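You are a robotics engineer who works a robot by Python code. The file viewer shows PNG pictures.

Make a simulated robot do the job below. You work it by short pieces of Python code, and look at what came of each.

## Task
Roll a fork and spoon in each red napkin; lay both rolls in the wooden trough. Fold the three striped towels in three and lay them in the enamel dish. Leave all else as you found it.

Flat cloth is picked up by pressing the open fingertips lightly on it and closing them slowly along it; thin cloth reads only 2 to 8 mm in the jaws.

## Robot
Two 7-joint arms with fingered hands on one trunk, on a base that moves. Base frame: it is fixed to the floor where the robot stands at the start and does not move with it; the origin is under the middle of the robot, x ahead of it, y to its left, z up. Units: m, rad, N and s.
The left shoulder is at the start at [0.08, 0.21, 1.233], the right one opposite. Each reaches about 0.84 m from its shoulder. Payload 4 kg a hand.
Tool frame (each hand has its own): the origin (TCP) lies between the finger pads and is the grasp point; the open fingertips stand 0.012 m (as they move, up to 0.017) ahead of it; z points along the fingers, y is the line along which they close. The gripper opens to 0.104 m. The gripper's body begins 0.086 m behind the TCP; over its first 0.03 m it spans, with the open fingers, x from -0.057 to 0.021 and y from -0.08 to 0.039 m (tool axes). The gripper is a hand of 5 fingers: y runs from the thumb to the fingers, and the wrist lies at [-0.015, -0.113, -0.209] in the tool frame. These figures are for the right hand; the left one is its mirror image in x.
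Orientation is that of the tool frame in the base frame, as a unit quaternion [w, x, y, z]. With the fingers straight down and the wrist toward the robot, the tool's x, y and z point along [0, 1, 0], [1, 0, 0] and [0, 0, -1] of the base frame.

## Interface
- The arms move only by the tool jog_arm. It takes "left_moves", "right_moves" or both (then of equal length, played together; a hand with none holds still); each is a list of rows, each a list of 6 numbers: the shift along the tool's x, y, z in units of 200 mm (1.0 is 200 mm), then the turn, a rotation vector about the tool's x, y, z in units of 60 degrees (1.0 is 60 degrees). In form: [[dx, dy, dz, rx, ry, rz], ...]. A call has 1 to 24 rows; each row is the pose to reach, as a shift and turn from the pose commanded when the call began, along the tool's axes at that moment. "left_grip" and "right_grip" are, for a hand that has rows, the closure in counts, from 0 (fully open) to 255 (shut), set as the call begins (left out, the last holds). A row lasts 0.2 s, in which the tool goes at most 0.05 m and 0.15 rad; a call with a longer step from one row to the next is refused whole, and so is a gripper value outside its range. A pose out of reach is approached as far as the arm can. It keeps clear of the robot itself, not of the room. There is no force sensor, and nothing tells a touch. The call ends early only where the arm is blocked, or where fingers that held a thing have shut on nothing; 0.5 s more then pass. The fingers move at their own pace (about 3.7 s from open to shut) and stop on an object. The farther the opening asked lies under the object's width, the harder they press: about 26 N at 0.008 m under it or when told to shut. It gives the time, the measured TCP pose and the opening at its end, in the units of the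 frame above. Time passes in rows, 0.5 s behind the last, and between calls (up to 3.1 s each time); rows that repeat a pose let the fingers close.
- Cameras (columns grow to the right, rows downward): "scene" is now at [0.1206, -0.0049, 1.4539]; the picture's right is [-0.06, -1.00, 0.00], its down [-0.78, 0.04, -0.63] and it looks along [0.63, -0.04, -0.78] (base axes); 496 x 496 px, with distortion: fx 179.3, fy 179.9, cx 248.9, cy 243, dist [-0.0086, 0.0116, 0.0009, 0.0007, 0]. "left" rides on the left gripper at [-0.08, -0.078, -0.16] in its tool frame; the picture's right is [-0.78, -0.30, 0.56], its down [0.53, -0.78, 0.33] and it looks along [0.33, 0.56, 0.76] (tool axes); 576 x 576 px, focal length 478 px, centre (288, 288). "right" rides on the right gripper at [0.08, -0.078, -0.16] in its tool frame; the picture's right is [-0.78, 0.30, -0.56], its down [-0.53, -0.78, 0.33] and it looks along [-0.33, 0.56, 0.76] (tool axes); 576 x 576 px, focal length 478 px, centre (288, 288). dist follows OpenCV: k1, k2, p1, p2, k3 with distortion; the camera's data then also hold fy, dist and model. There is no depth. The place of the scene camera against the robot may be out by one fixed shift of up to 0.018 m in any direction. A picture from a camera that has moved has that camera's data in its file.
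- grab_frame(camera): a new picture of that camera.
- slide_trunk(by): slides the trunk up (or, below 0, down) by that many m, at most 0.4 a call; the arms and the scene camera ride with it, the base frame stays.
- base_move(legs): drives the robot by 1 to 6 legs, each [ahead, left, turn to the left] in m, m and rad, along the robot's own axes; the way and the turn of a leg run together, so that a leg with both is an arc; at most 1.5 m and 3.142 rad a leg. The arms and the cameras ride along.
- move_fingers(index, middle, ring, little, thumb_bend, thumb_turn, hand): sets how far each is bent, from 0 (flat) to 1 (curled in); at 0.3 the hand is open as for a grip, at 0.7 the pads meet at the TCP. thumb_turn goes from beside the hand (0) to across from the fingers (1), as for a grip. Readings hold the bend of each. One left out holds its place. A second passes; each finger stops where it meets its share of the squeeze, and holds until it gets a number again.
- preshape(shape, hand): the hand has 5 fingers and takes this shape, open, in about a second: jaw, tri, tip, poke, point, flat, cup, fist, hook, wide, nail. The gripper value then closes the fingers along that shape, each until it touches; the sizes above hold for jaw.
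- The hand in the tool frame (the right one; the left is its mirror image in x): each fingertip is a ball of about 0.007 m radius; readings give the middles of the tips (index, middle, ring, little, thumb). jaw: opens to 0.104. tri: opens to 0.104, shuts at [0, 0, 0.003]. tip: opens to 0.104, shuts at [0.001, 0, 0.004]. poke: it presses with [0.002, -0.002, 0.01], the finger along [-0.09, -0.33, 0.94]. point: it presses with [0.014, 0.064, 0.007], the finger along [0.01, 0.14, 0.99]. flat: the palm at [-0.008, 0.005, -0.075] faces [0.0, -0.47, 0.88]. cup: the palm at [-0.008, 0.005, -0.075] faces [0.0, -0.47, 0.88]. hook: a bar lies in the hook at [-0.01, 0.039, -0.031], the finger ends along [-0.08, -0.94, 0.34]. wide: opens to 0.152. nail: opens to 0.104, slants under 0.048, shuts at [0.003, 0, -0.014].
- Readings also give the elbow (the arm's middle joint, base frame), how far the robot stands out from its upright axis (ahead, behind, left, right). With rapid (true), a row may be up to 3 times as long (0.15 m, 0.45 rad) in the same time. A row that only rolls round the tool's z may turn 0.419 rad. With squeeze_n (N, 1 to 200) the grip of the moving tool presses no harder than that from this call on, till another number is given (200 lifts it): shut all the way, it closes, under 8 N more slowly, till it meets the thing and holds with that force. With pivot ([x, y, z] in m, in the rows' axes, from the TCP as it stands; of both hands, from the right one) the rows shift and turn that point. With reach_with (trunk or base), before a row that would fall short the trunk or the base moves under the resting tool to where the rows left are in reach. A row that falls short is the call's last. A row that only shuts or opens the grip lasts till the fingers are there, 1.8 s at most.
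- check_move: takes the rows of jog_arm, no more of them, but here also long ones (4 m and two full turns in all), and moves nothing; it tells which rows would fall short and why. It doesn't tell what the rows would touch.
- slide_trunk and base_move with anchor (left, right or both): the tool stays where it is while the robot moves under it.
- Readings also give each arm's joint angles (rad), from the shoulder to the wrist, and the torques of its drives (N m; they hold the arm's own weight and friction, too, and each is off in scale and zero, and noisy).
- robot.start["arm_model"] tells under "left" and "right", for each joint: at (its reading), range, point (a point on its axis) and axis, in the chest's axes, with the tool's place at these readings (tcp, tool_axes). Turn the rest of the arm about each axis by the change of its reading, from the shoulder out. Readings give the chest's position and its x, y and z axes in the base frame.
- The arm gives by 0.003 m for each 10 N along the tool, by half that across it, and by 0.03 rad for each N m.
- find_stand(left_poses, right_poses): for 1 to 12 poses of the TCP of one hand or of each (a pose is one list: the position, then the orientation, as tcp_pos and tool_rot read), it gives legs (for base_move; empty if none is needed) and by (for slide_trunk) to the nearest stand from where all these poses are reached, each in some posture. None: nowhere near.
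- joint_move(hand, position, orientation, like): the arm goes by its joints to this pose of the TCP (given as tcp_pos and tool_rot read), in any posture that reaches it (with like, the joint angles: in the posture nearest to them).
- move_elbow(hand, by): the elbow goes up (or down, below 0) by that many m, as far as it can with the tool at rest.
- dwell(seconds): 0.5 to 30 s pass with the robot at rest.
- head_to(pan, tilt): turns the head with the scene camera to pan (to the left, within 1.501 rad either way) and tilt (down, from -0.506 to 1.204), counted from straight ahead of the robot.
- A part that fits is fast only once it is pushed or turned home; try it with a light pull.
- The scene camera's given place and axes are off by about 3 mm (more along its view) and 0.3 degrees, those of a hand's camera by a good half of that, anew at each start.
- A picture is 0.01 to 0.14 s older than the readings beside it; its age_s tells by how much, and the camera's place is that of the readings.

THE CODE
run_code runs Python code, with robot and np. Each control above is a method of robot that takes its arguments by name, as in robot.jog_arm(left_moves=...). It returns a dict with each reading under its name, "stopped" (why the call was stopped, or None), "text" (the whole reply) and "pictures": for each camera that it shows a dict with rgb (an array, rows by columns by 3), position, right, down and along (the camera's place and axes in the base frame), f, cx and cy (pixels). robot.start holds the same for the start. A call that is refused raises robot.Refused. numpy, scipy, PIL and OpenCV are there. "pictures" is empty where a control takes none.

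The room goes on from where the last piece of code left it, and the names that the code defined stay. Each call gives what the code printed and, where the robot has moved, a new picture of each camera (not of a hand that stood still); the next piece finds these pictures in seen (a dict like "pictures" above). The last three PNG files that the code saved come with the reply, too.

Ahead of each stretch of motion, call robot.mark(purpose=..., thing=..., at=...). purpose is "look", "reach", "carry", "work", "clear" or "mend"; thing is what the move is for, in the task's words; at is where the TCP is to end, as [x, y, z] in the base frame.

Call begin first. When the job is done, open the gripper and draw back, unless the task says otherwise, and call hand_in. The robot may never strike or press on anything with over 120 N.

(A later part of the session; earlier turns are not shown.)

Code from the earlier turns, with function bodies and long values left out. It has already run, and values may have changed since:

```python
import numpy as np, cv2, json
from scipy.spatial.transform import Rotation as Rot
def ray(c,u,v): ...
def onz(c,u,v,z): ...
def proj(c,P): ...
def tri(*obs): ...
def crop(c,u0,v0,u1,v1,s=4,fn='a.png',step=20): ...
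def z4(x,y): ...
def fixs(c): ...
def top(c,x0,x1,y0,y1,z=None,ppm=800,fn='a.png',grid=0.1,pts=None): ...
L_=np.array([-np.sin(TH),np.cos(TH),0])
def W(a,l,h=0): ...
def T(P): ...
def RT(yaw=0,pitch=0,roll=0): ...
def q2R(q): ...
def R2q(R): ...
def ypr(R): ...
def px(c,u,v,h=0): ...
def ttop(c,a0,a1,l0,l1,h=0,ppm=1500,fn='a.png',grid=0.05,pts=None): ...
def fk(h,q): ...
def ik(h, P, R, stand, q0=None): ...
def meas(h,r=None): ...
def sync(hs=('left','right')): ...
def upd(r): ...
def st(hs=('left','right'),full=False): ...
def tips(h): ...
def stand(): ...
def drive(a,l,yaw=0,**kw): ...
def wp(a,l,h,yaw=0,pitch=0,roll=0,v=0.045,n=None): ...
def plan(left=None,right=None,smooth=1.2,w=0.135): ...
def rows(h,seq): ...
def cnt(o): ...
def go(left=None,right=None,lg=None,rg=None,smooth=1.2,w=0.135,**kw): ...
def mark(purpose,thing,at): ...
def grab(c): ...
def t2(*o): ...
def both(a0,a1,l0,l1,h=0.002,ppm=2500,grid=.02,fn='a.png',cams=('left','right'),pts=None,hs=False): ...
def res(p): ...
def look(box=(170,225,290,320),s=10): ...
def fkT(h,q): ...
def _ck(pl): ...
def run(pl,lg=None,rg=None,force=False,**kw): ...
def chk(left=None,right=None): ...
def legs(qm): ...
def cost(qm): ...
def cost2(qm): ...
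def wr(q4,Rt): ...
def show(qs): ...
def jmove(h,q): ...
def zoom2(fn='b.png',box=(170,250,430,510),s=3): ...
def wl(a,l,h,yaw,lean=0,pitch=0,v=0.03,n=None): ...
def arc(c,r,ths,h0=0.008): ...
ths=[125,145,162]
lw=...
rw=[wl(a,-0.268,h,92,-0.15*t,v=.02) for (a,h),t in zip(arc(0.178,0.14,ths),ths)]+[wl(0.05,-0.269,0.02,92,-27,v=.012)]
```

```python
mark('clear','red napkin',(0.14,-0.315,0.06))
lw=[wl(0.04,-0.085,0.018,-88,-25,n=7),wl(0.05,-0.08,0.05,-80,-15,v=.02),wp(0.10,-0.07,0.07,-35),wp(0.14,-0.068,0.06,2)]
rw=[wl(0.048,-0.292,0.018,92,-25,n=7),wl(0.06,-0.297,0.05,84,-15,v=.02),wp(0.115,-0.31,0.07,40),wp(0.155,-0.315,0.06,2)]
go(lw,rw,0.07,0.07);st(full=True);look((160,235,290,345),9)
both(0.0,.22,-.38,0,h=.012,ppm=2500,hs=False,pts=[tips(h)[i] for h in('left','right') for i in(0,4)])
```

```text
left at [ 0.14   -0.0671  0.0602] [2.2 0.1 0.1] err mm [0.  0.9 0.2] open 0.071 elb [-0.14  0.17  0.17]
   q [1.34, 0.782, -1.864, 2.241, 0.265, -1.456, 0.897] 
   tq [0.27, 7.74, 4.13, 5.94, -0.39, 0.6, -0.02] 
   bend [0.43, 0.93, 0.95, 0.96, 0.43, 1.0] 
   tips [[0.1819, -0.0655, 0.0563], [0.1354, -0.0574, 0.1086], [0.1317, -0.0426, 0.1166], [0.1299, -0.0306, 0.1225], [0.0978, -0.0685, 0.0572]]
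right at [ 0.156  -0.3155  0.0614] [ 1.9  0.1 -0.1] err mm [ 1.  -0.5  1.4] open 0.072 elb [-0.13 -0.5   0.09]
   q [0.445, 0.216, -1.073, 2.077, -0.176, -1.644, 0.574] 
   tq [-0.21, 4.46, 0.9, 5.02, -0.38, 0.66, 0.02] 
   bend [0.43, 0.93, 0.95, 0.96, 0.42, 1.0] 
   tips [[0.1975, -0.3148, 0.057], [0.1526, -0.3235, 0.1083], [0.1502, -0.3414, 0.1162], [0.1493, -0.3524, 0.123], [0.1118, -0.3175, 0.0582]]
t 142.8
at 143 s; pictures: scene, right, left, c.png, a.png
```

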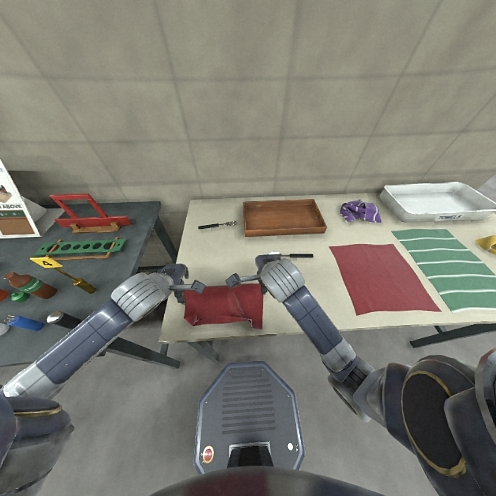

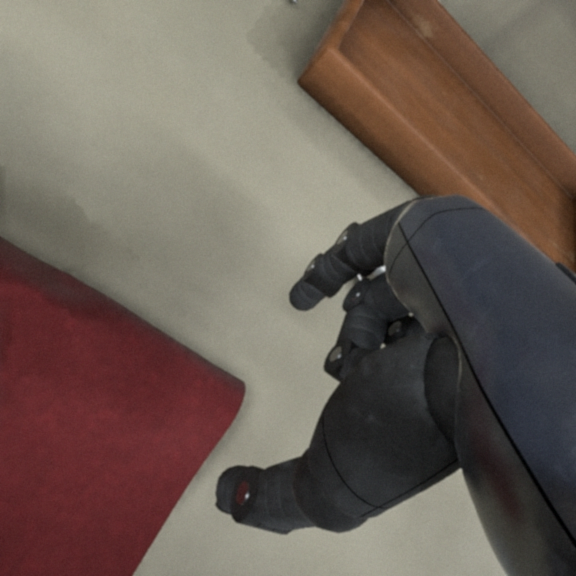

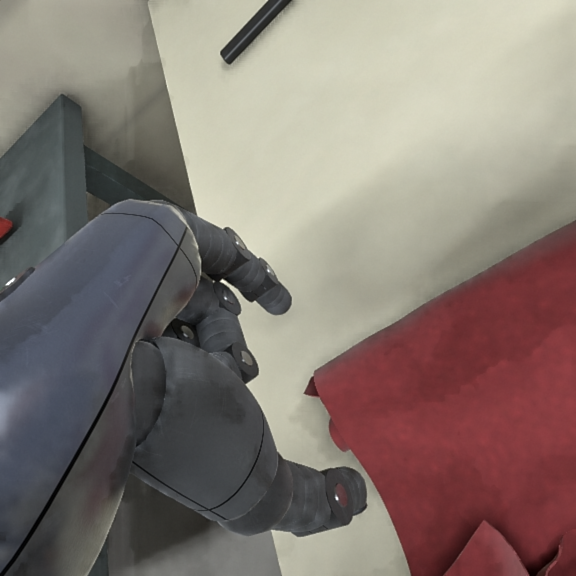

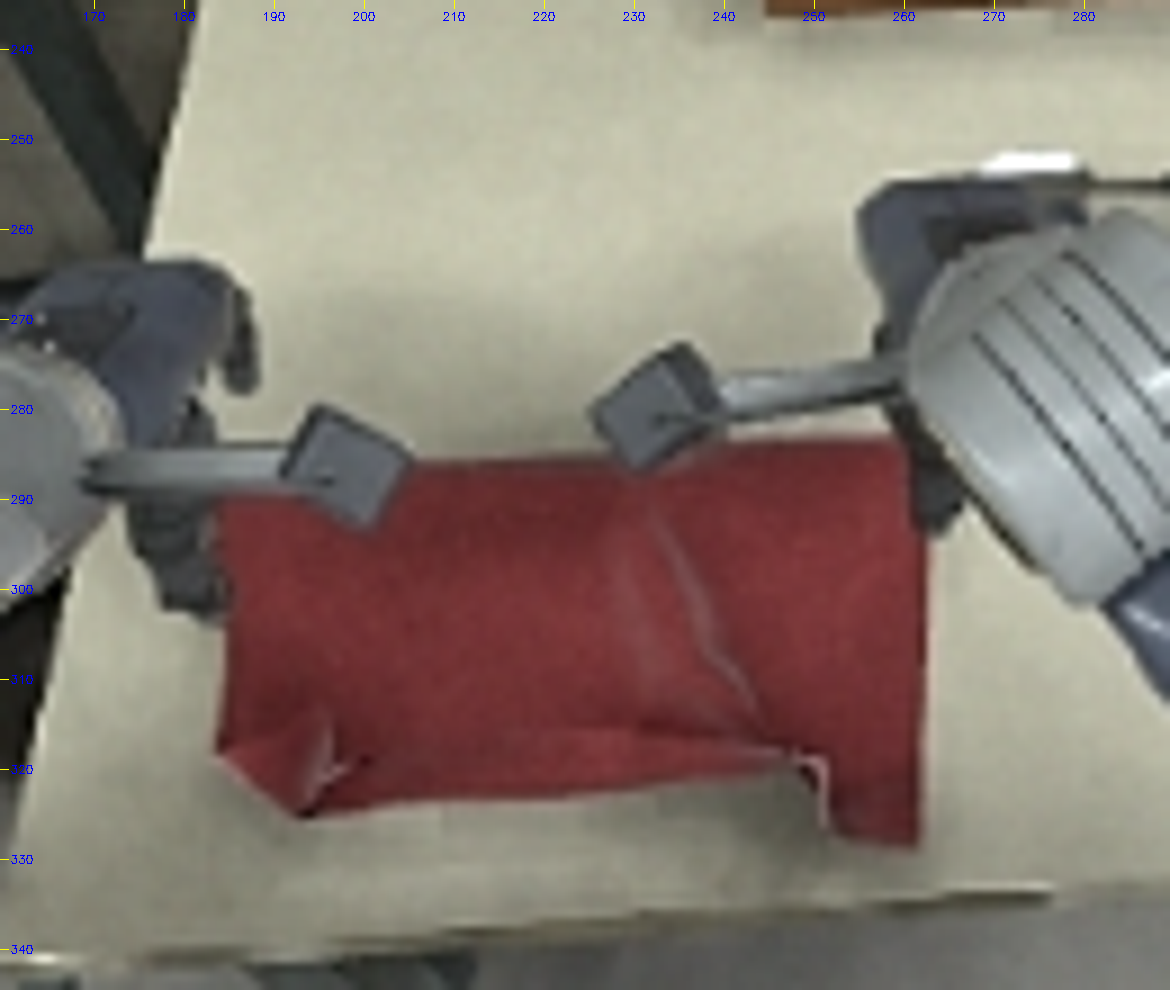

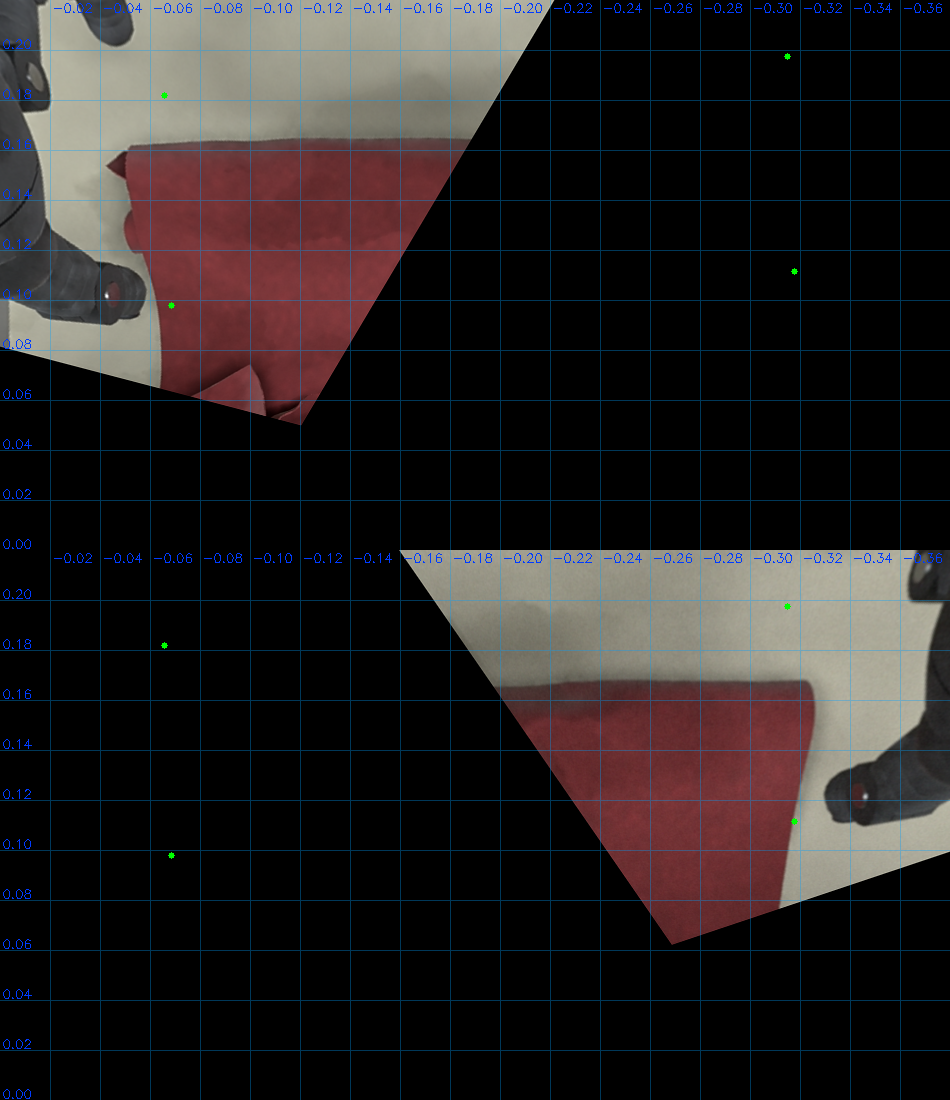

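```python
mark('reach','napkin roll',(0.139,-0.076,0.01))
go([wp(0.138,-0.076,0.035,0,-0.8,v=.015),wp(0.138,-0.076,0.0095,0,-0.8,v=.009)],[wp(0.14,-0.302,0.035,0,-0.8,v=.015),wp(0.14,-0.302,0.0095,0,-0.8,v=.009)],0.064,0.064);st()
zoom2('a.png',(150,230,480,560),2)
mark('work','napkin roll',(0.139,-0.076,0.01))
go([wp(0.138,-0.076,0.0095,0,-0.8,n=10)],[wp(0.14,-0.302,0.0095,0,-0.8,n=10)],0,0,squeeze_n=10);st(full=True)
zoom2()
```

```text
left at [ 0.1375 -0.0754  0.0111] [ 0.2 -0.7  0.1] err mm [-0.5  0.6  1.6] open 0.0638 elb [-0.16  0.17  0.17]
right at [ 0.1394 -0.3024  0.0116] [ 0.2 -0.8 -0.2] err mm [-0.6 -0.4  2.1] open 0.0655 elb [-0.2  -0.46  0.08]
t 144.4
left at [ 0.1377 -0.0746  0.0108] [ 0.2 -0.7  0. ] err mm [-0.3  1.4  1.3] open 0.0032 elb [-0.16  0.18  0.17]
   q [1.435, 0.763, -2.084, 2.143, 0.129, -1.265, 0.937] 
   tq [-0.15, 6.45, 2.66, 5.86, -0.12, 0.38, 0.02] 
   bend [0.71, 1.0, 1.0, 1.0, 0.65, 1.0] 
   tips [[0.14, -0.0766, 0.008], [0.1345, -0.0652, 0.0692], [0.1319, -0.0495, 0.0763], [0.1305, -0.0375, 0.0813], [0.1251, -0.0731, 0.0088]]
right at [ 0.1398 -0.303   0.0125] [ 0.2 -0.8 -0. ] err mm [-0.2 -1.   3. ] open 0.0 elb [-0.2  -0.46  0.08]
   q [0.489, -0.054, -1.084, 2.007, -0.391, -1.412, 0.525] 
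   tq [-0.41, 0.61, -0.41, 4.19, -0.01, 0.56, 0.01] 
   bend [0.71, 1.0, 1.0, 1.0, 0.66, 1.0] 
   tips [[0.1409, -0.301, 0.009], [0.1363, -0.3121, 0.0715], [0.1342, -0.3275, 0.0786], [0.1343, -0.3398, 0.0832], [0.1268, -0.308, 0.0093]]
t 149.3
at 149 s; pictures: scene, right, left, a.png, b.png
```

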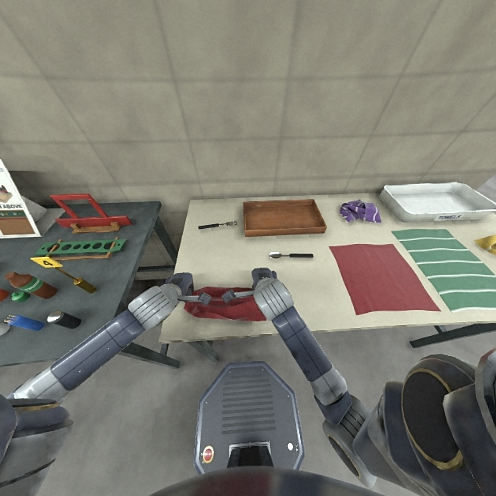

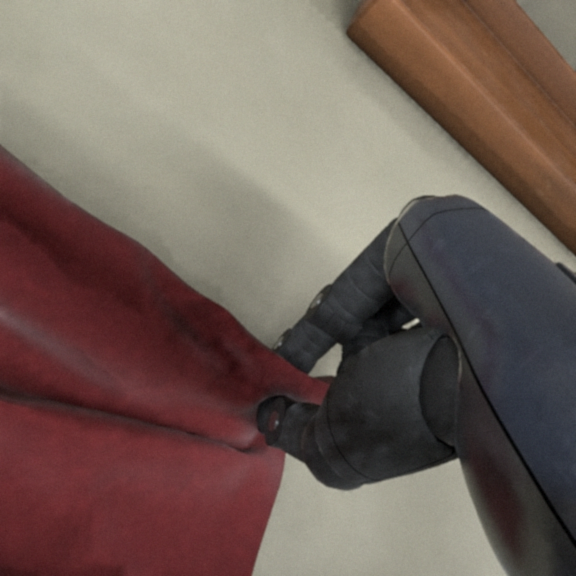

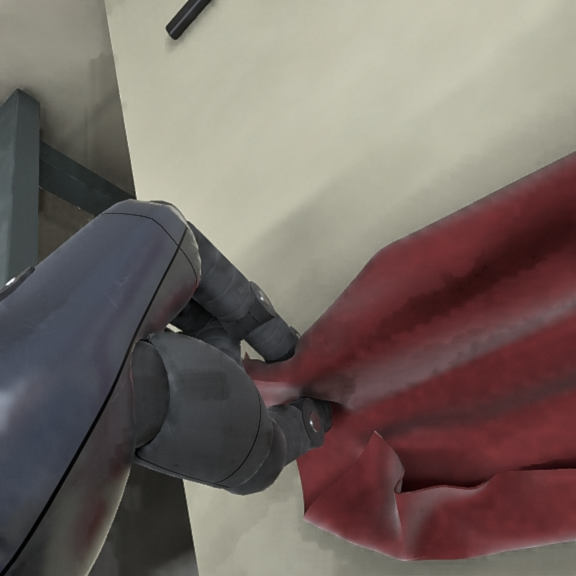

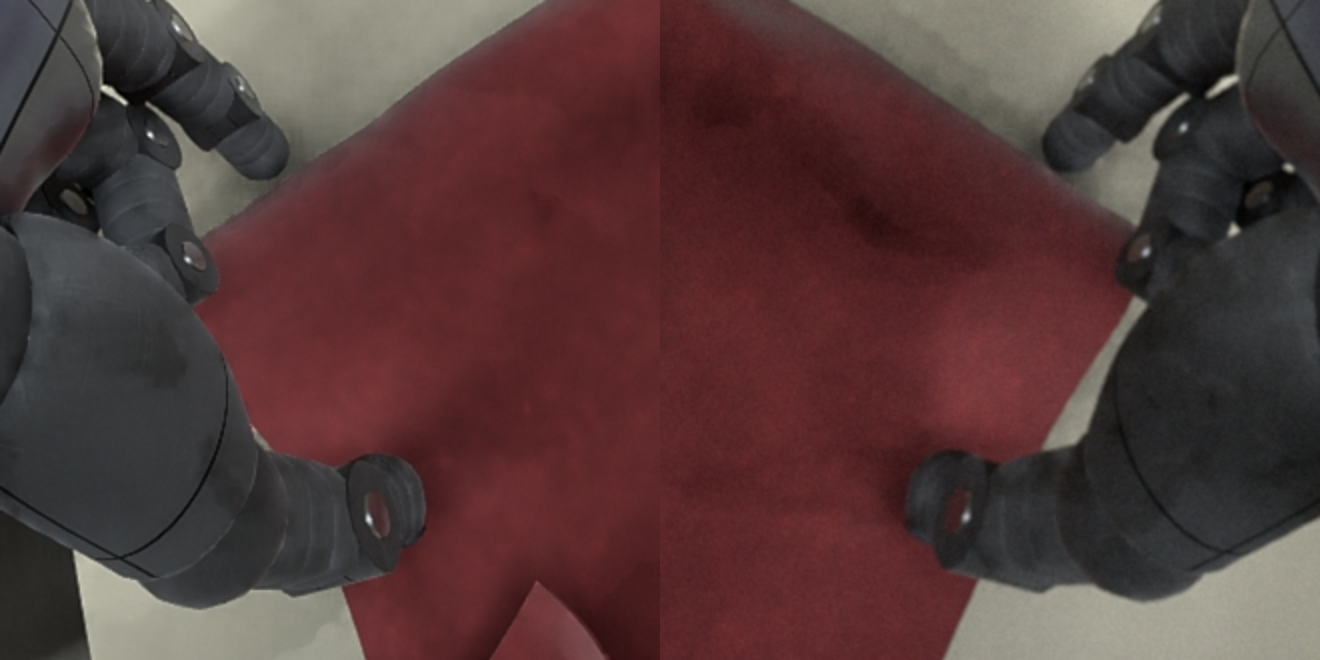

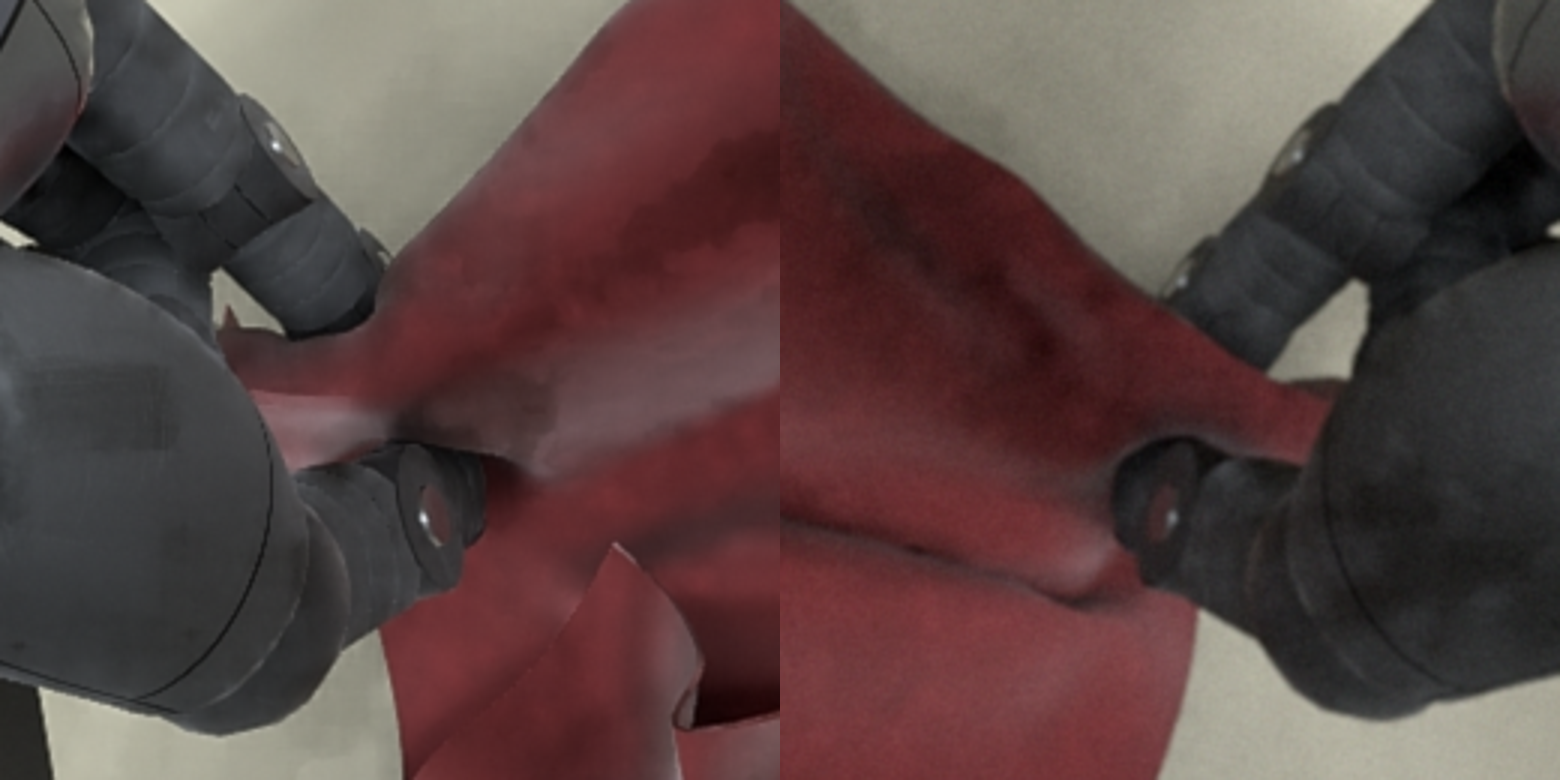

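```python
mark('carry','napkin roll',(0.14,-0.302,0.05))
go([wp(0.138,-0.076,0.05,0,0,v=.009)],[wp(0.14,-0.302,0.05,0,0,v=.009)]);st(full=True);look((160,235,290,345),9)
```

```text
left at [ 0.1377 -0.0753  0.0496] [ 0.3 -0.2 -0. ] err mm [-0.3  0.7 -0.4] open 0.0 elb [-0.14  0.18  0.17]
   q [1.347, 0.782, -1.92, 2.227, 0.239, -1.41, 0.904] 
   tq [-0.55, 7.81, 4.61, 6.91, -0.29, 0.56, 0.06] 
   bend [0.7, 0.99, 1.0, 1.0, 0.67, 1.0] 
   tips [[0.14, -0.0773, 0.0468], [0.1346, -0.0655, 0.1059], [0.1327, -0.0507, 0.1131], [0.1303, -0.0384, 0.1186], [0.1245, -0.0737, 0.0467]]
right at [ 0.1398 -0.3028  0.0513] [ 0.1 -0.1 -0.1] err mm [-0.2 -0.8  1.3] open 0.0 elb [-0.15 -0.49  0.08]
   q [0.415, 0.148, -1.112, 2.079, -0.281, -1.637, 0.632] 
   tq [-0.79, 3.56, 0.57, 5.36, -0.22, 0.81, 0.1] 
   bend [0.71, 0.99, 1.0, 1.0, 0.65, 1.0] 
   tips [[0.1409, -0.3008, 0.0478], [0.1369, -0.3115, 0.1078], [0.1346, -0.3277, 0.1158], [0.1337, -0.3382, 0.1201], [0.1262, -0.3068, 0.0482]]
t 150.9
at 152 s; pictures: scene, right, left, c.png
```

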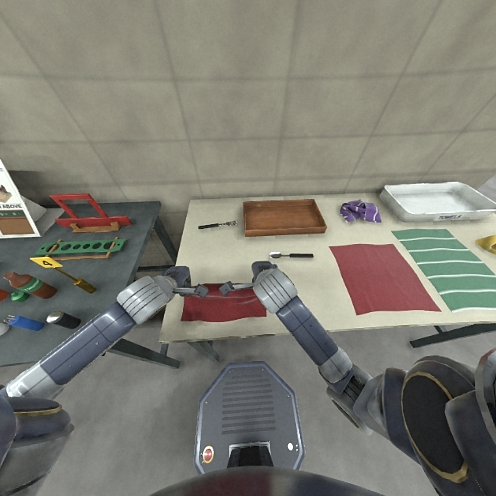

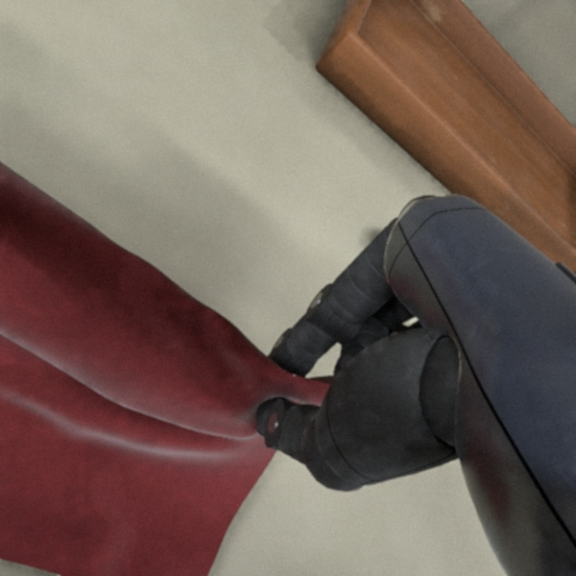

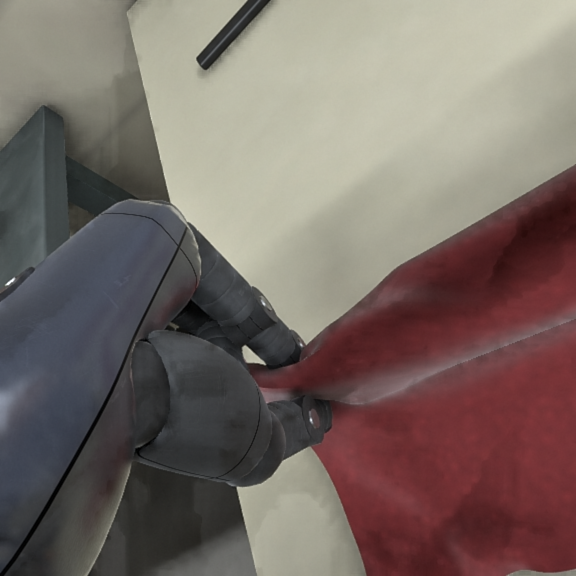

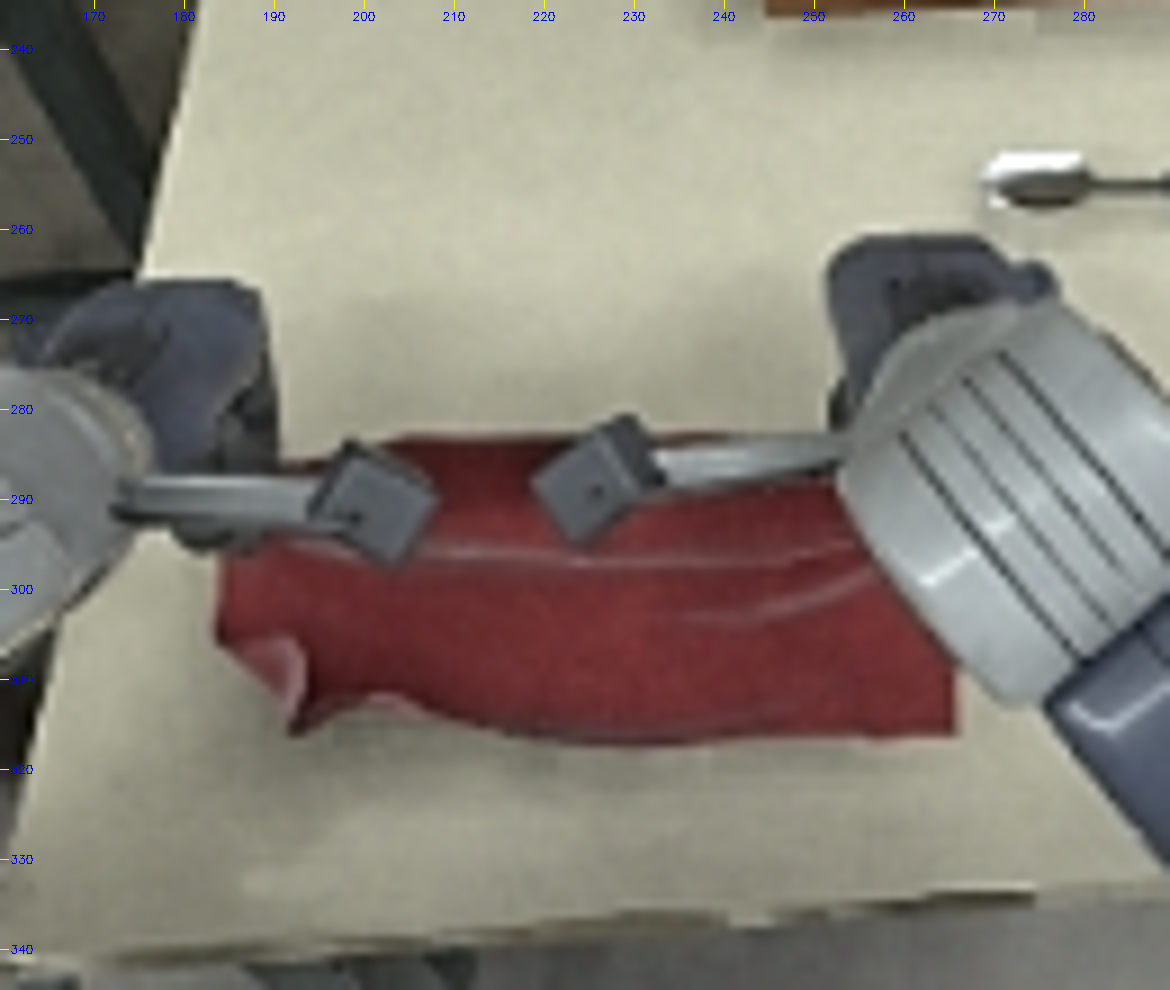

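```python
mark('work','napkin roll',(0.19,-0.302,0.095))
go([wp(0.16,-0.076,0.09,0,20,v=.015),wp(0.195,-0.076,0.10,0,45,v=.015)],[wp(0.162,-0.302,0.09,0,20,v=.015),wp(0.197,-0.302,0.10,0,45,v=.015)],w=.1);st(full=True);look((160,225,290,335),9)
```

```text
left at [ 0.1945 -0.0754  0.1005] [ 0.3 45.2  0.2] err mm [-0.5  0.6  0.5] open 0.0 elb [0.05 0.15 0.29]
   q [0.639, 1.262, -1.384, 1.396, 1.321, -1.801, 0.724] 
   tq [-0.08, 17.36, 6.71, 2.65, 0.01, -0.01, 0.03] 
   bend [0.7, 0.99, 1.0, 1.0, 0.69, 1.0] 
   tips [[0.1942, -0.0774, 0.0969], [0.2324, -0.0657, 0.1423], [0.2362, -0.0509, 0.1487], [0.2385, -0.0386, 0.1542], [0.1832, -0.0738, 0.1078]]
right at [ 0.1975 -0.3024  0.1012] [ 0.4 45.   0.5] err mm [ 0.5 -0.4  1.2] open 0.0 elb [ 0.07 -0.52  0.22]
   q [0.185, 1.023, -0.923, 1.276, 0.92, -2.012, 0.801] 
   tq [0.34, 11.79, 3.25, 3.37, 0.07, 0.02, -0.02] 
   bend [0.71, 0.99, 1.0, 1.0, 0.65, 1.0] 
   tips [[0.1952, -0.3003, 0.0987], [0.2355, -0.3112, 0.1431], [0.2395, -0.3275, 0.1503], [0.242, -0.3381, 0.1539], [0.1857, -0.3063, 0.1086]]
t 154.5
at 155 s; pictures: scene, right, left, c.png
```

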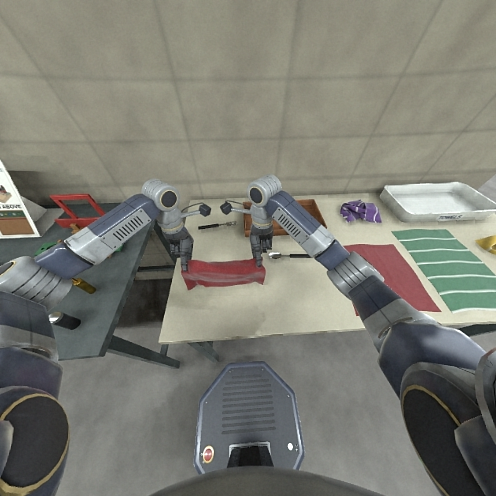

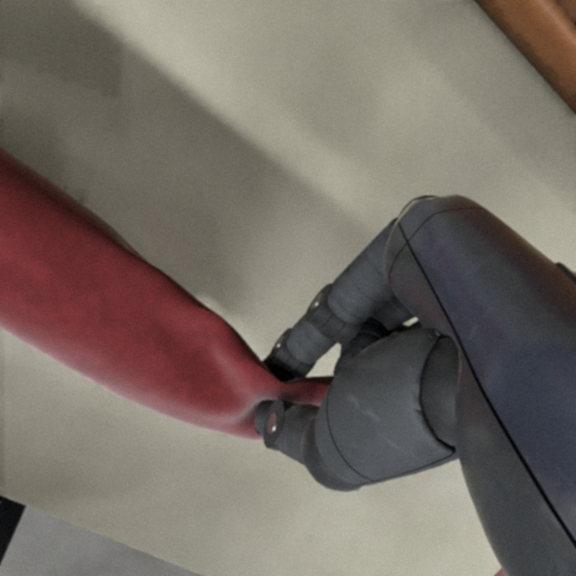

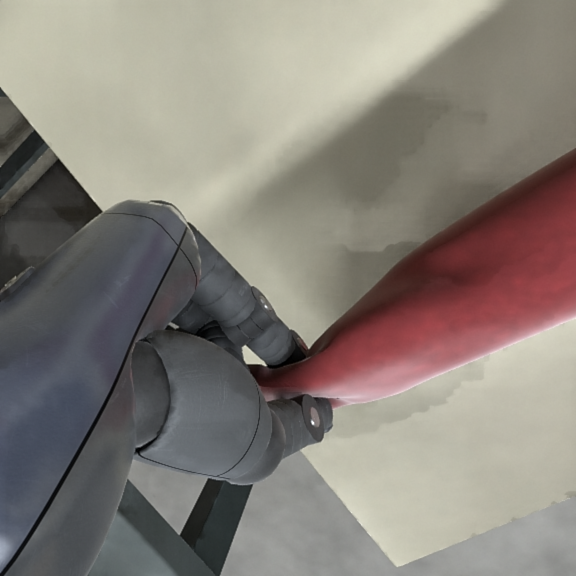

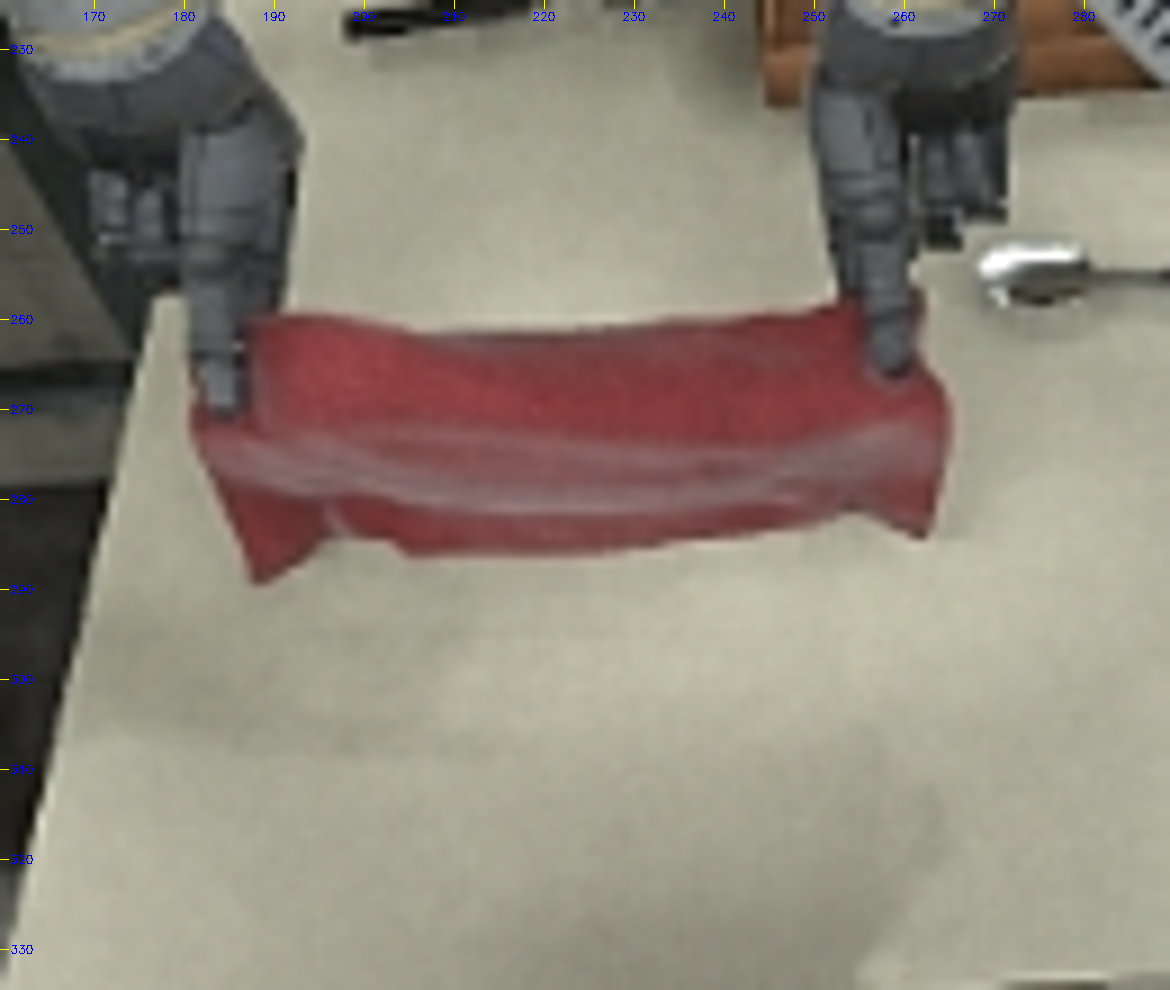

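```python
pts=[(0.188,0.075,45),(0.155,0.05,46),(0.12,0.034,48),(0.10,0.024,50)]
mark('work','napkin roll',(0.10,-0.302,0.024))
go([wp(a,-0.076,h,0,p,v=.012) for a,h,p in pts],[wp(a+.002,-0.302,h,0,p,v=.012) for a,h,p in pts]);st(full=True);look((160,235,290,345),9)
```

```text
left at [ 0.0995 -0.075   0.0238] [ 0.5 49.9  0.6] err mm [-0.5  1.  -0.2] open 0.0 elb [-0.01  0.17  0.23]
   q [0.836, 1.049, -1.59, 1.641, 1.208, -1.745, 0.824] 
   tq [0.26, 13.39, 5.87, 4.04, 0.15, -0.22, -0.08] 
   bend [0.7, 0.99, 1.0, 1.0, 0.69, 1.0] 
   tips [[0.0989, -0.077, 0.0202], [0.1408, -0.0655, 0.0623], [0.1451, -0.0507, 0.0685], [0.1478, -0.0384, 0.0738], [0.0888, -0.0734, 0.032]]
right at [ 0.1017 -0.3023  0.025 ] [ 0.5 50.1  0.5] err mm [-0.3 -0.3  1. ] open 0.0 elb [ 0.04 -0.58  0.2 ]
   q [0.424, 0.934, -1.382, 1.522, 1.115, -1.808, 1.025] 
   tq [0.02, 9.49, 3.9, 3.19, 0.21, -0.19, 0.02] 
   bend [0.71, 0.99, 1.0, 1.0, 0.65, 1.0] 
   tips [[0.0992, -0.3002, 0.0227], [0.1433, -0.311, 0.0633], [0.148, -0.3274, 0.0702], [0.1507, -0.3379, 0.0736], [0.0906, -0.3062, 0.0334]]
t 158.5
at 159 s; pictures: scene, right, left, c.png
```

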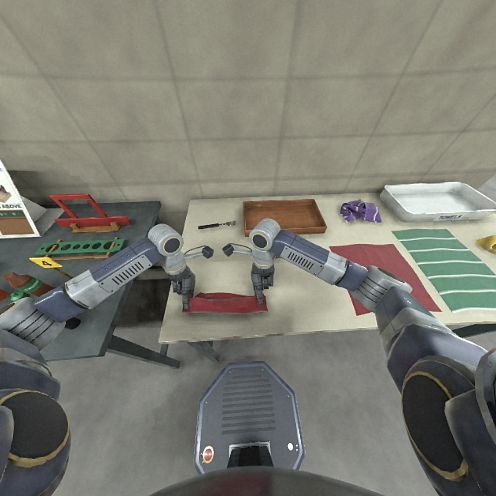

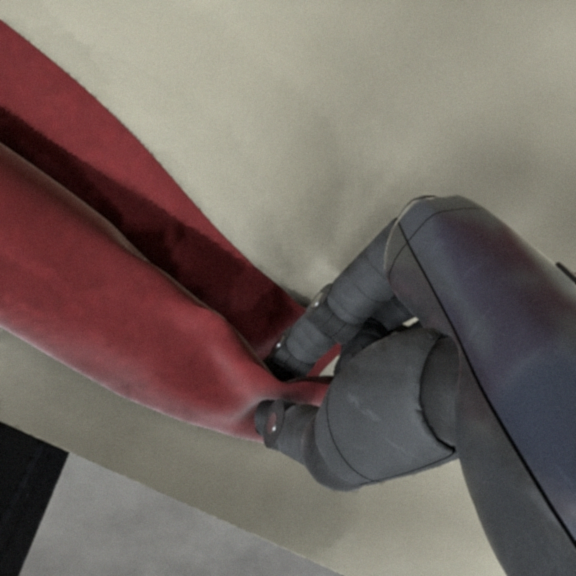

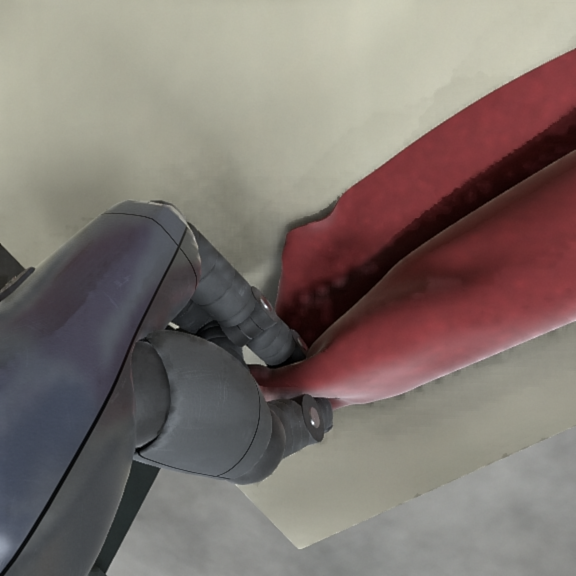

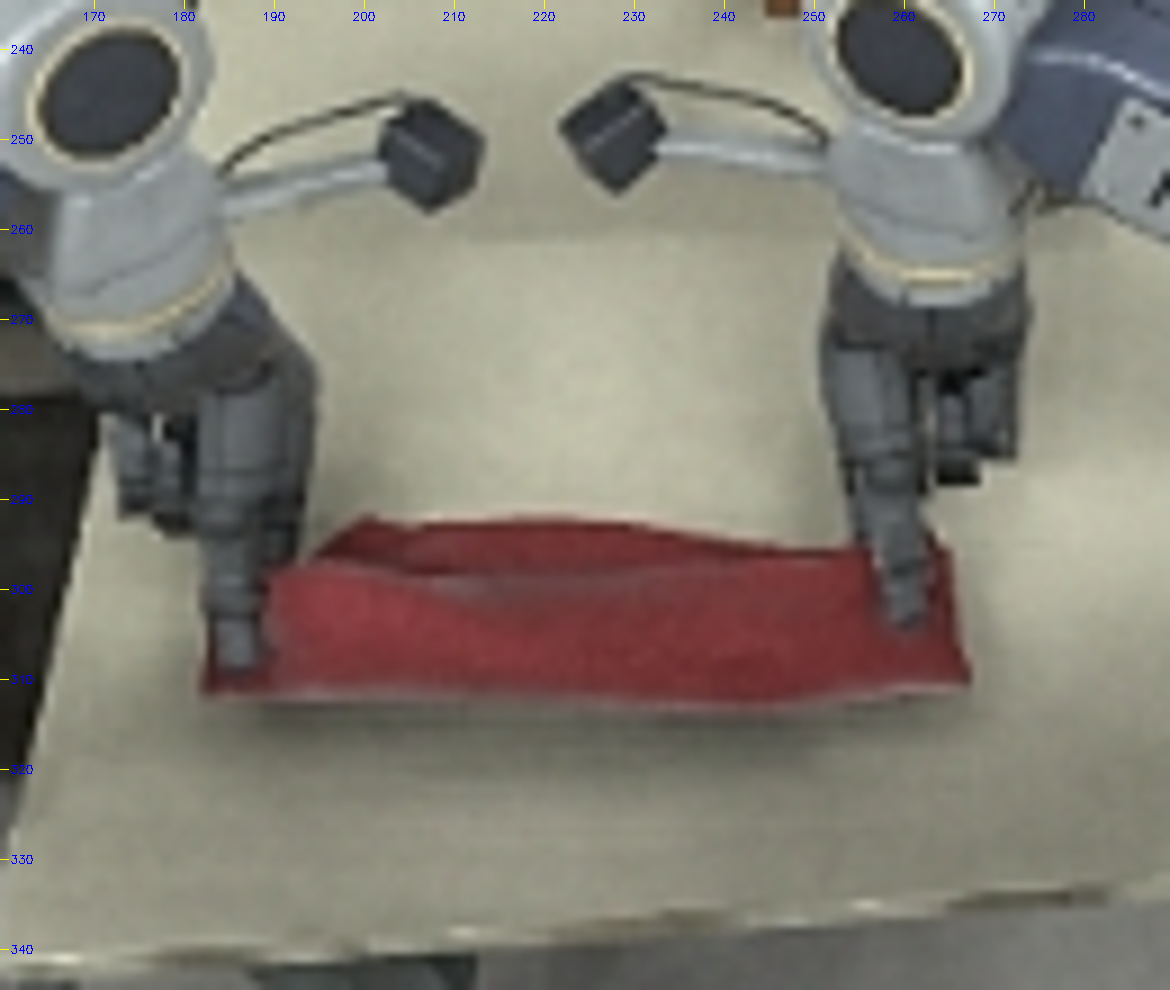

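```python
mark('clear','napkin roll',(0.11,-0.33,0.055))
lw=[wp(0.102,-0.074,0.024,0,50,n=4),wp(0.104,-0.045,0.032,0,46,v=.012),wp(0.108,-0.04,0.06,0,25),wp(0.11,-0.07,0.055,0,-8)]
rw=[wp(0.104,-0.304,0.024,0,50,n=4),wp(0.106,-0.335,0.032,0,46,v=.012),wp(0.11,-0.34,0.06,0,25),wp(0.112,-0.308,0.055,0,-8)]
go(lw[:2],rw[:2],0.03,0.03);go(lw[2:],rw[2:],0.07,0.07);st(full=True);look((160,235,290,345),9)
both(0.02,.2,-.38,0,h=.01,ppm=2500,hs=False,pts=[tips(h)[i] for h in('left','right') for i in(0,4)])
```

```text
left at [ 0.1093 -0.0694  0.0551] [ 0.3 -7.8  0. ] err mm [-0.7  0.6  0.1] open 0.072 elb [-0.16  0.21  0.22]
   q [1.485, 0.955, -2.251, 2.356, -0.023, -1.267, 1.178] 
   tq [0.19, 8.12, 3.69, 6.96, -0.57, 0.43, 0.01] 
   bend [0.42, 0.93, 0.95, 0.96, 0.43, 1.0] 
   tips [[0.1517, -0.0698, 0.0566], [0.0999, -0.0599, 0.1019], [0.0952, -0.0438, 0.1084], [0.0924, -0.0323, 0.1159], [0.0669, -0.0695, 0.0464]]
right at [ 0.1121 -0.3084  0.0557] [ 0.1 -7.8  0. ] err mm [ 0.1 -0.4  0.7] open 0.071 elb [ 0.02 -0.62  0.21]
   q [0.62, 0.948, -1.997, 2.201, 0.051, -1.705, 1.602] 
   tq [-0.22, 6.12, 3.32, 3.86, -0.84, -0.08, -0.05] 
   bend [0.43, 0.93, 0.95, 0.96, 0.43, 0.99] 
   tips [[0.1534, -0.3081, 0.0575], [0.1018, -0.3177, 0.1017], [0.0976, -0.3335, 0.1106], [0.0953, -0.3459, 0.1159], [0.0693, -0.3086, 0.047]]
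t 163.4
at 163 s; pictures: scene, right, left, c.png, a.png
```

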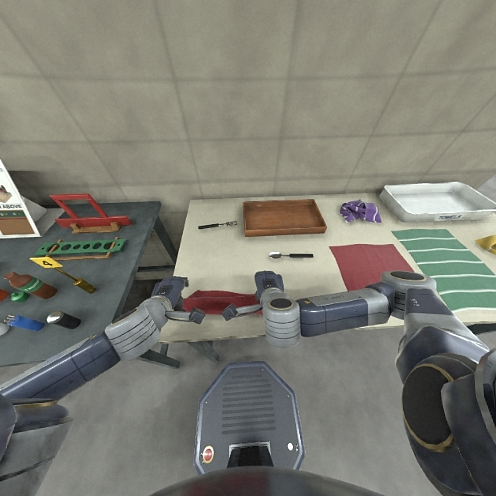

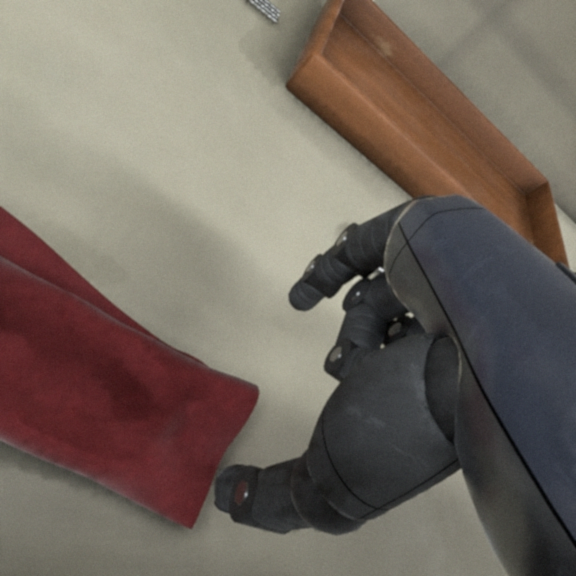

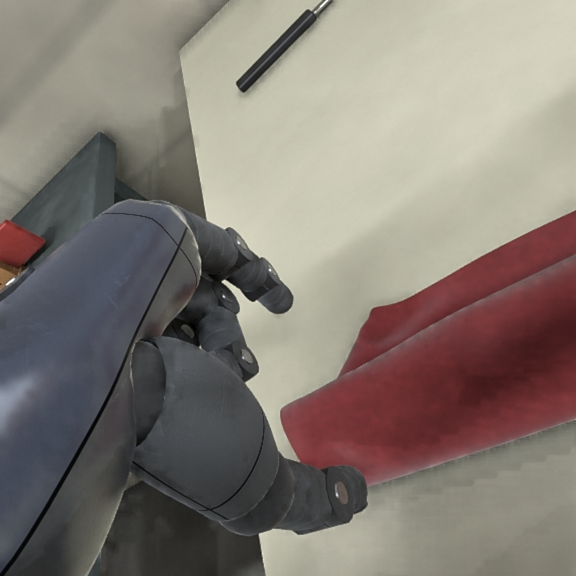

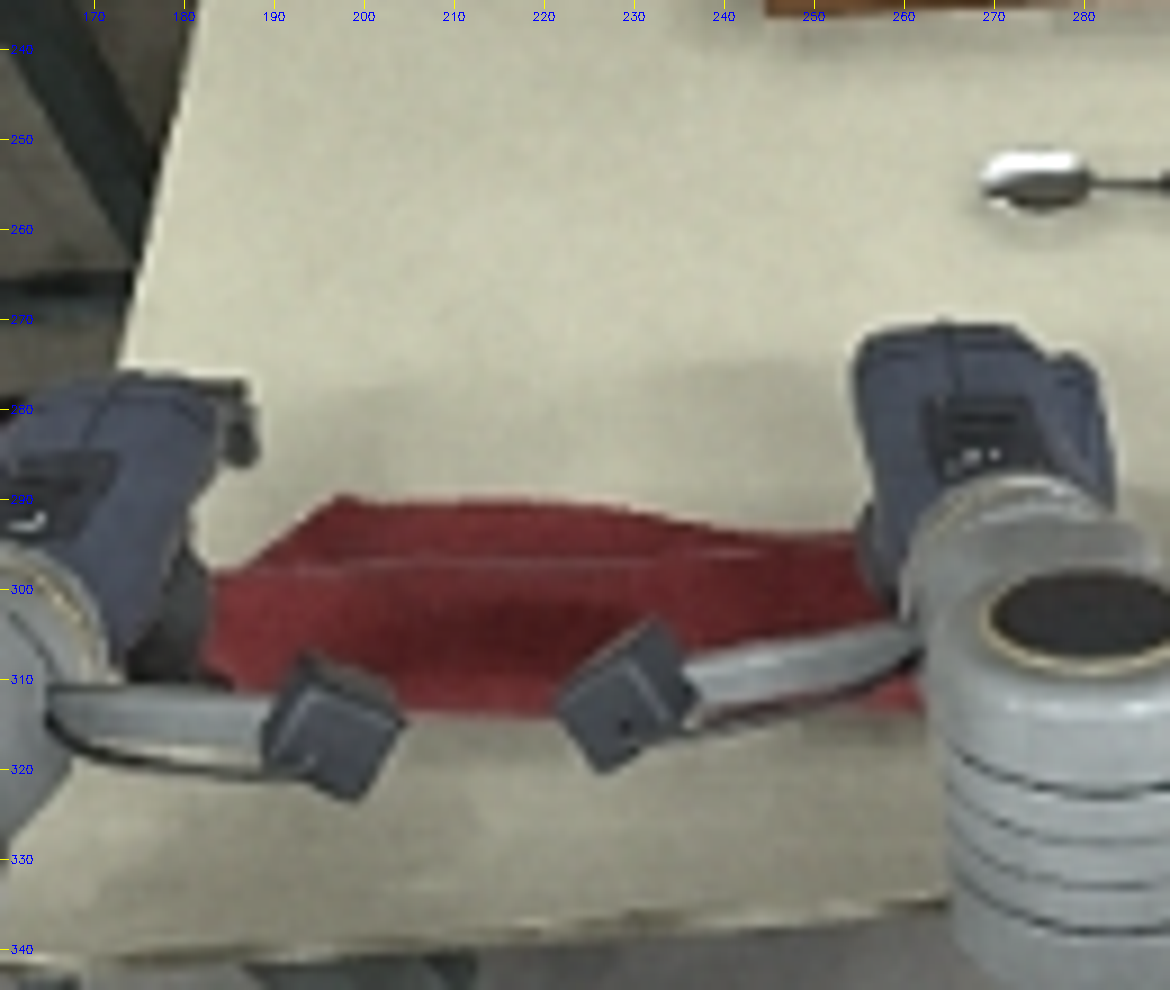

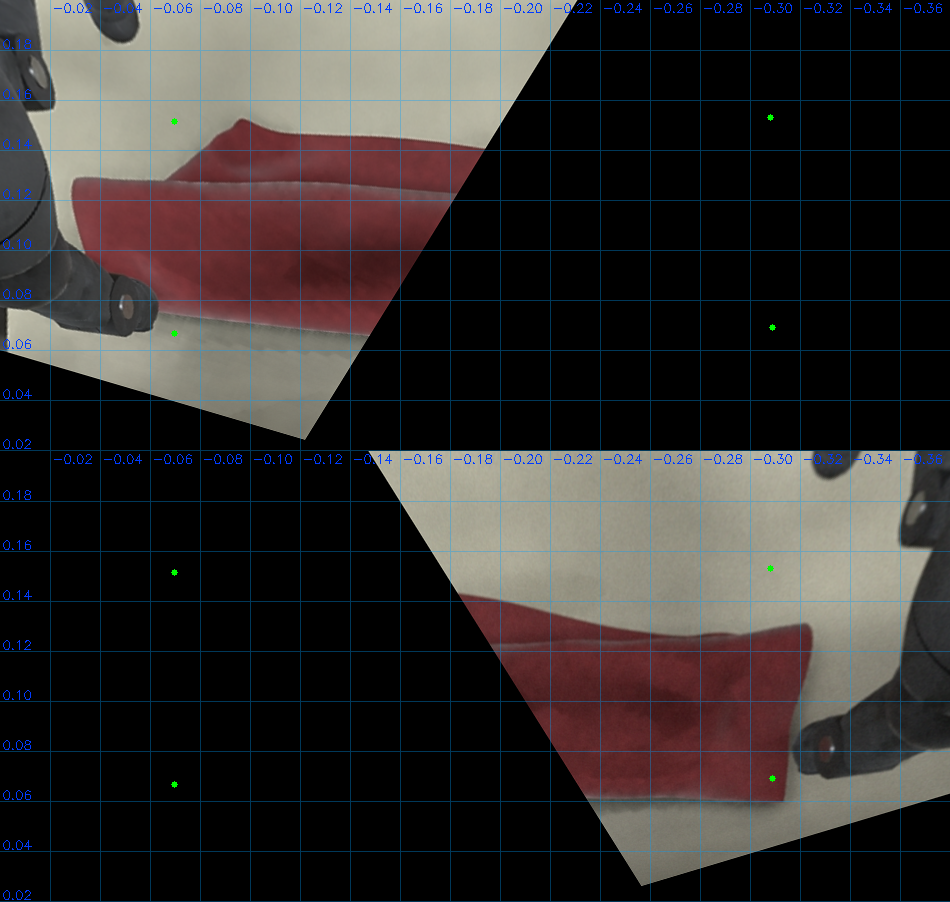

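```python
s=grab('scene');print(px(s,199,227.5,.008),px(s,313,255,.008))
mark('reach','fork and spoon',(0.468,-0.14,0.04))
lw=[wp(0.20,-0.09,0.08,2,0),wp(0.468,-0.138,0.04,7,-1)];rw=[wp(0.16,-0.36,0.08,0,0),wp(0.28,-0.46,0.04,-2,-1)]
go(lw,rw,0.034,0.034);st(full=True)
ttop(grab('left'),.41,.54,-.28,-.04,h=.008,ppm=3500,grid=.02,fn='a.png',pts=[tips('left')[i] for i in(0,4)]);ttop(grab('right'),.22,.35,-.58,-.34,h=.008,ppm=3500,grid=.02,fn='b.png',pts=[tips('right')[i] for i in(0,4)]);
```

```text
[ 0.4568 -0.0664  0.008 ] [ 0.2772 -0.5405  0.008 ]
left at [ 0.4687 -0.1359  0.0384] [ 6.9 -0.9  0.5] err mm [ 0.7  2.1 -1.6] open 0.035 elb [0.1  0.03 0.26]
   q [0.182, 1.19, -1.262, 0.744, 0.625, -0.986, 0.803] 
   tq [-0.22, 22.05, 4.77, 4.18, -0.27, 0.63, 0.0] 
   bend [0.57, 0.93, 0.95, 0.96, 0.57, 1.0] 
   tips [[0.4928, -0.1323, 0.035], [0.4633, -0.128, 0.0848], [0.4583, -0.1118, 0.0932], [0.4544, -0.1014, 0.0994], [0.4443, -0.1391, 0.0349]]
right at [ 0.2806 -0.4607  0.0399] [-1.6 -0.9  0.2] err mm [ 0.6 -0.7 -0.1] open 0.0312 elb [-0.03 -0.7   0.27]
   q [0.983, 1.173, -1.74, 1.737, 0.6, -1.065, 1.004] 
   tq [-0.23, 9.81, 4.78, 2.59, -0.56, 0.5, 0.0] 
   bend [0.56, 0.93, 0.95, 0.96, 0.58, 1.0] 
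   tips [[0.3043, -0.4617, 0.036], [0.2757, -0.4701, 0.0868], [0.2716, -0.4862, 0.0945], [0.2704, -0.4971, 0.1022], [0.2549, -0.4604, 0.0363]]
t 166.6
at 167 s; pictures: scene, right, left, a.png, b.png
```

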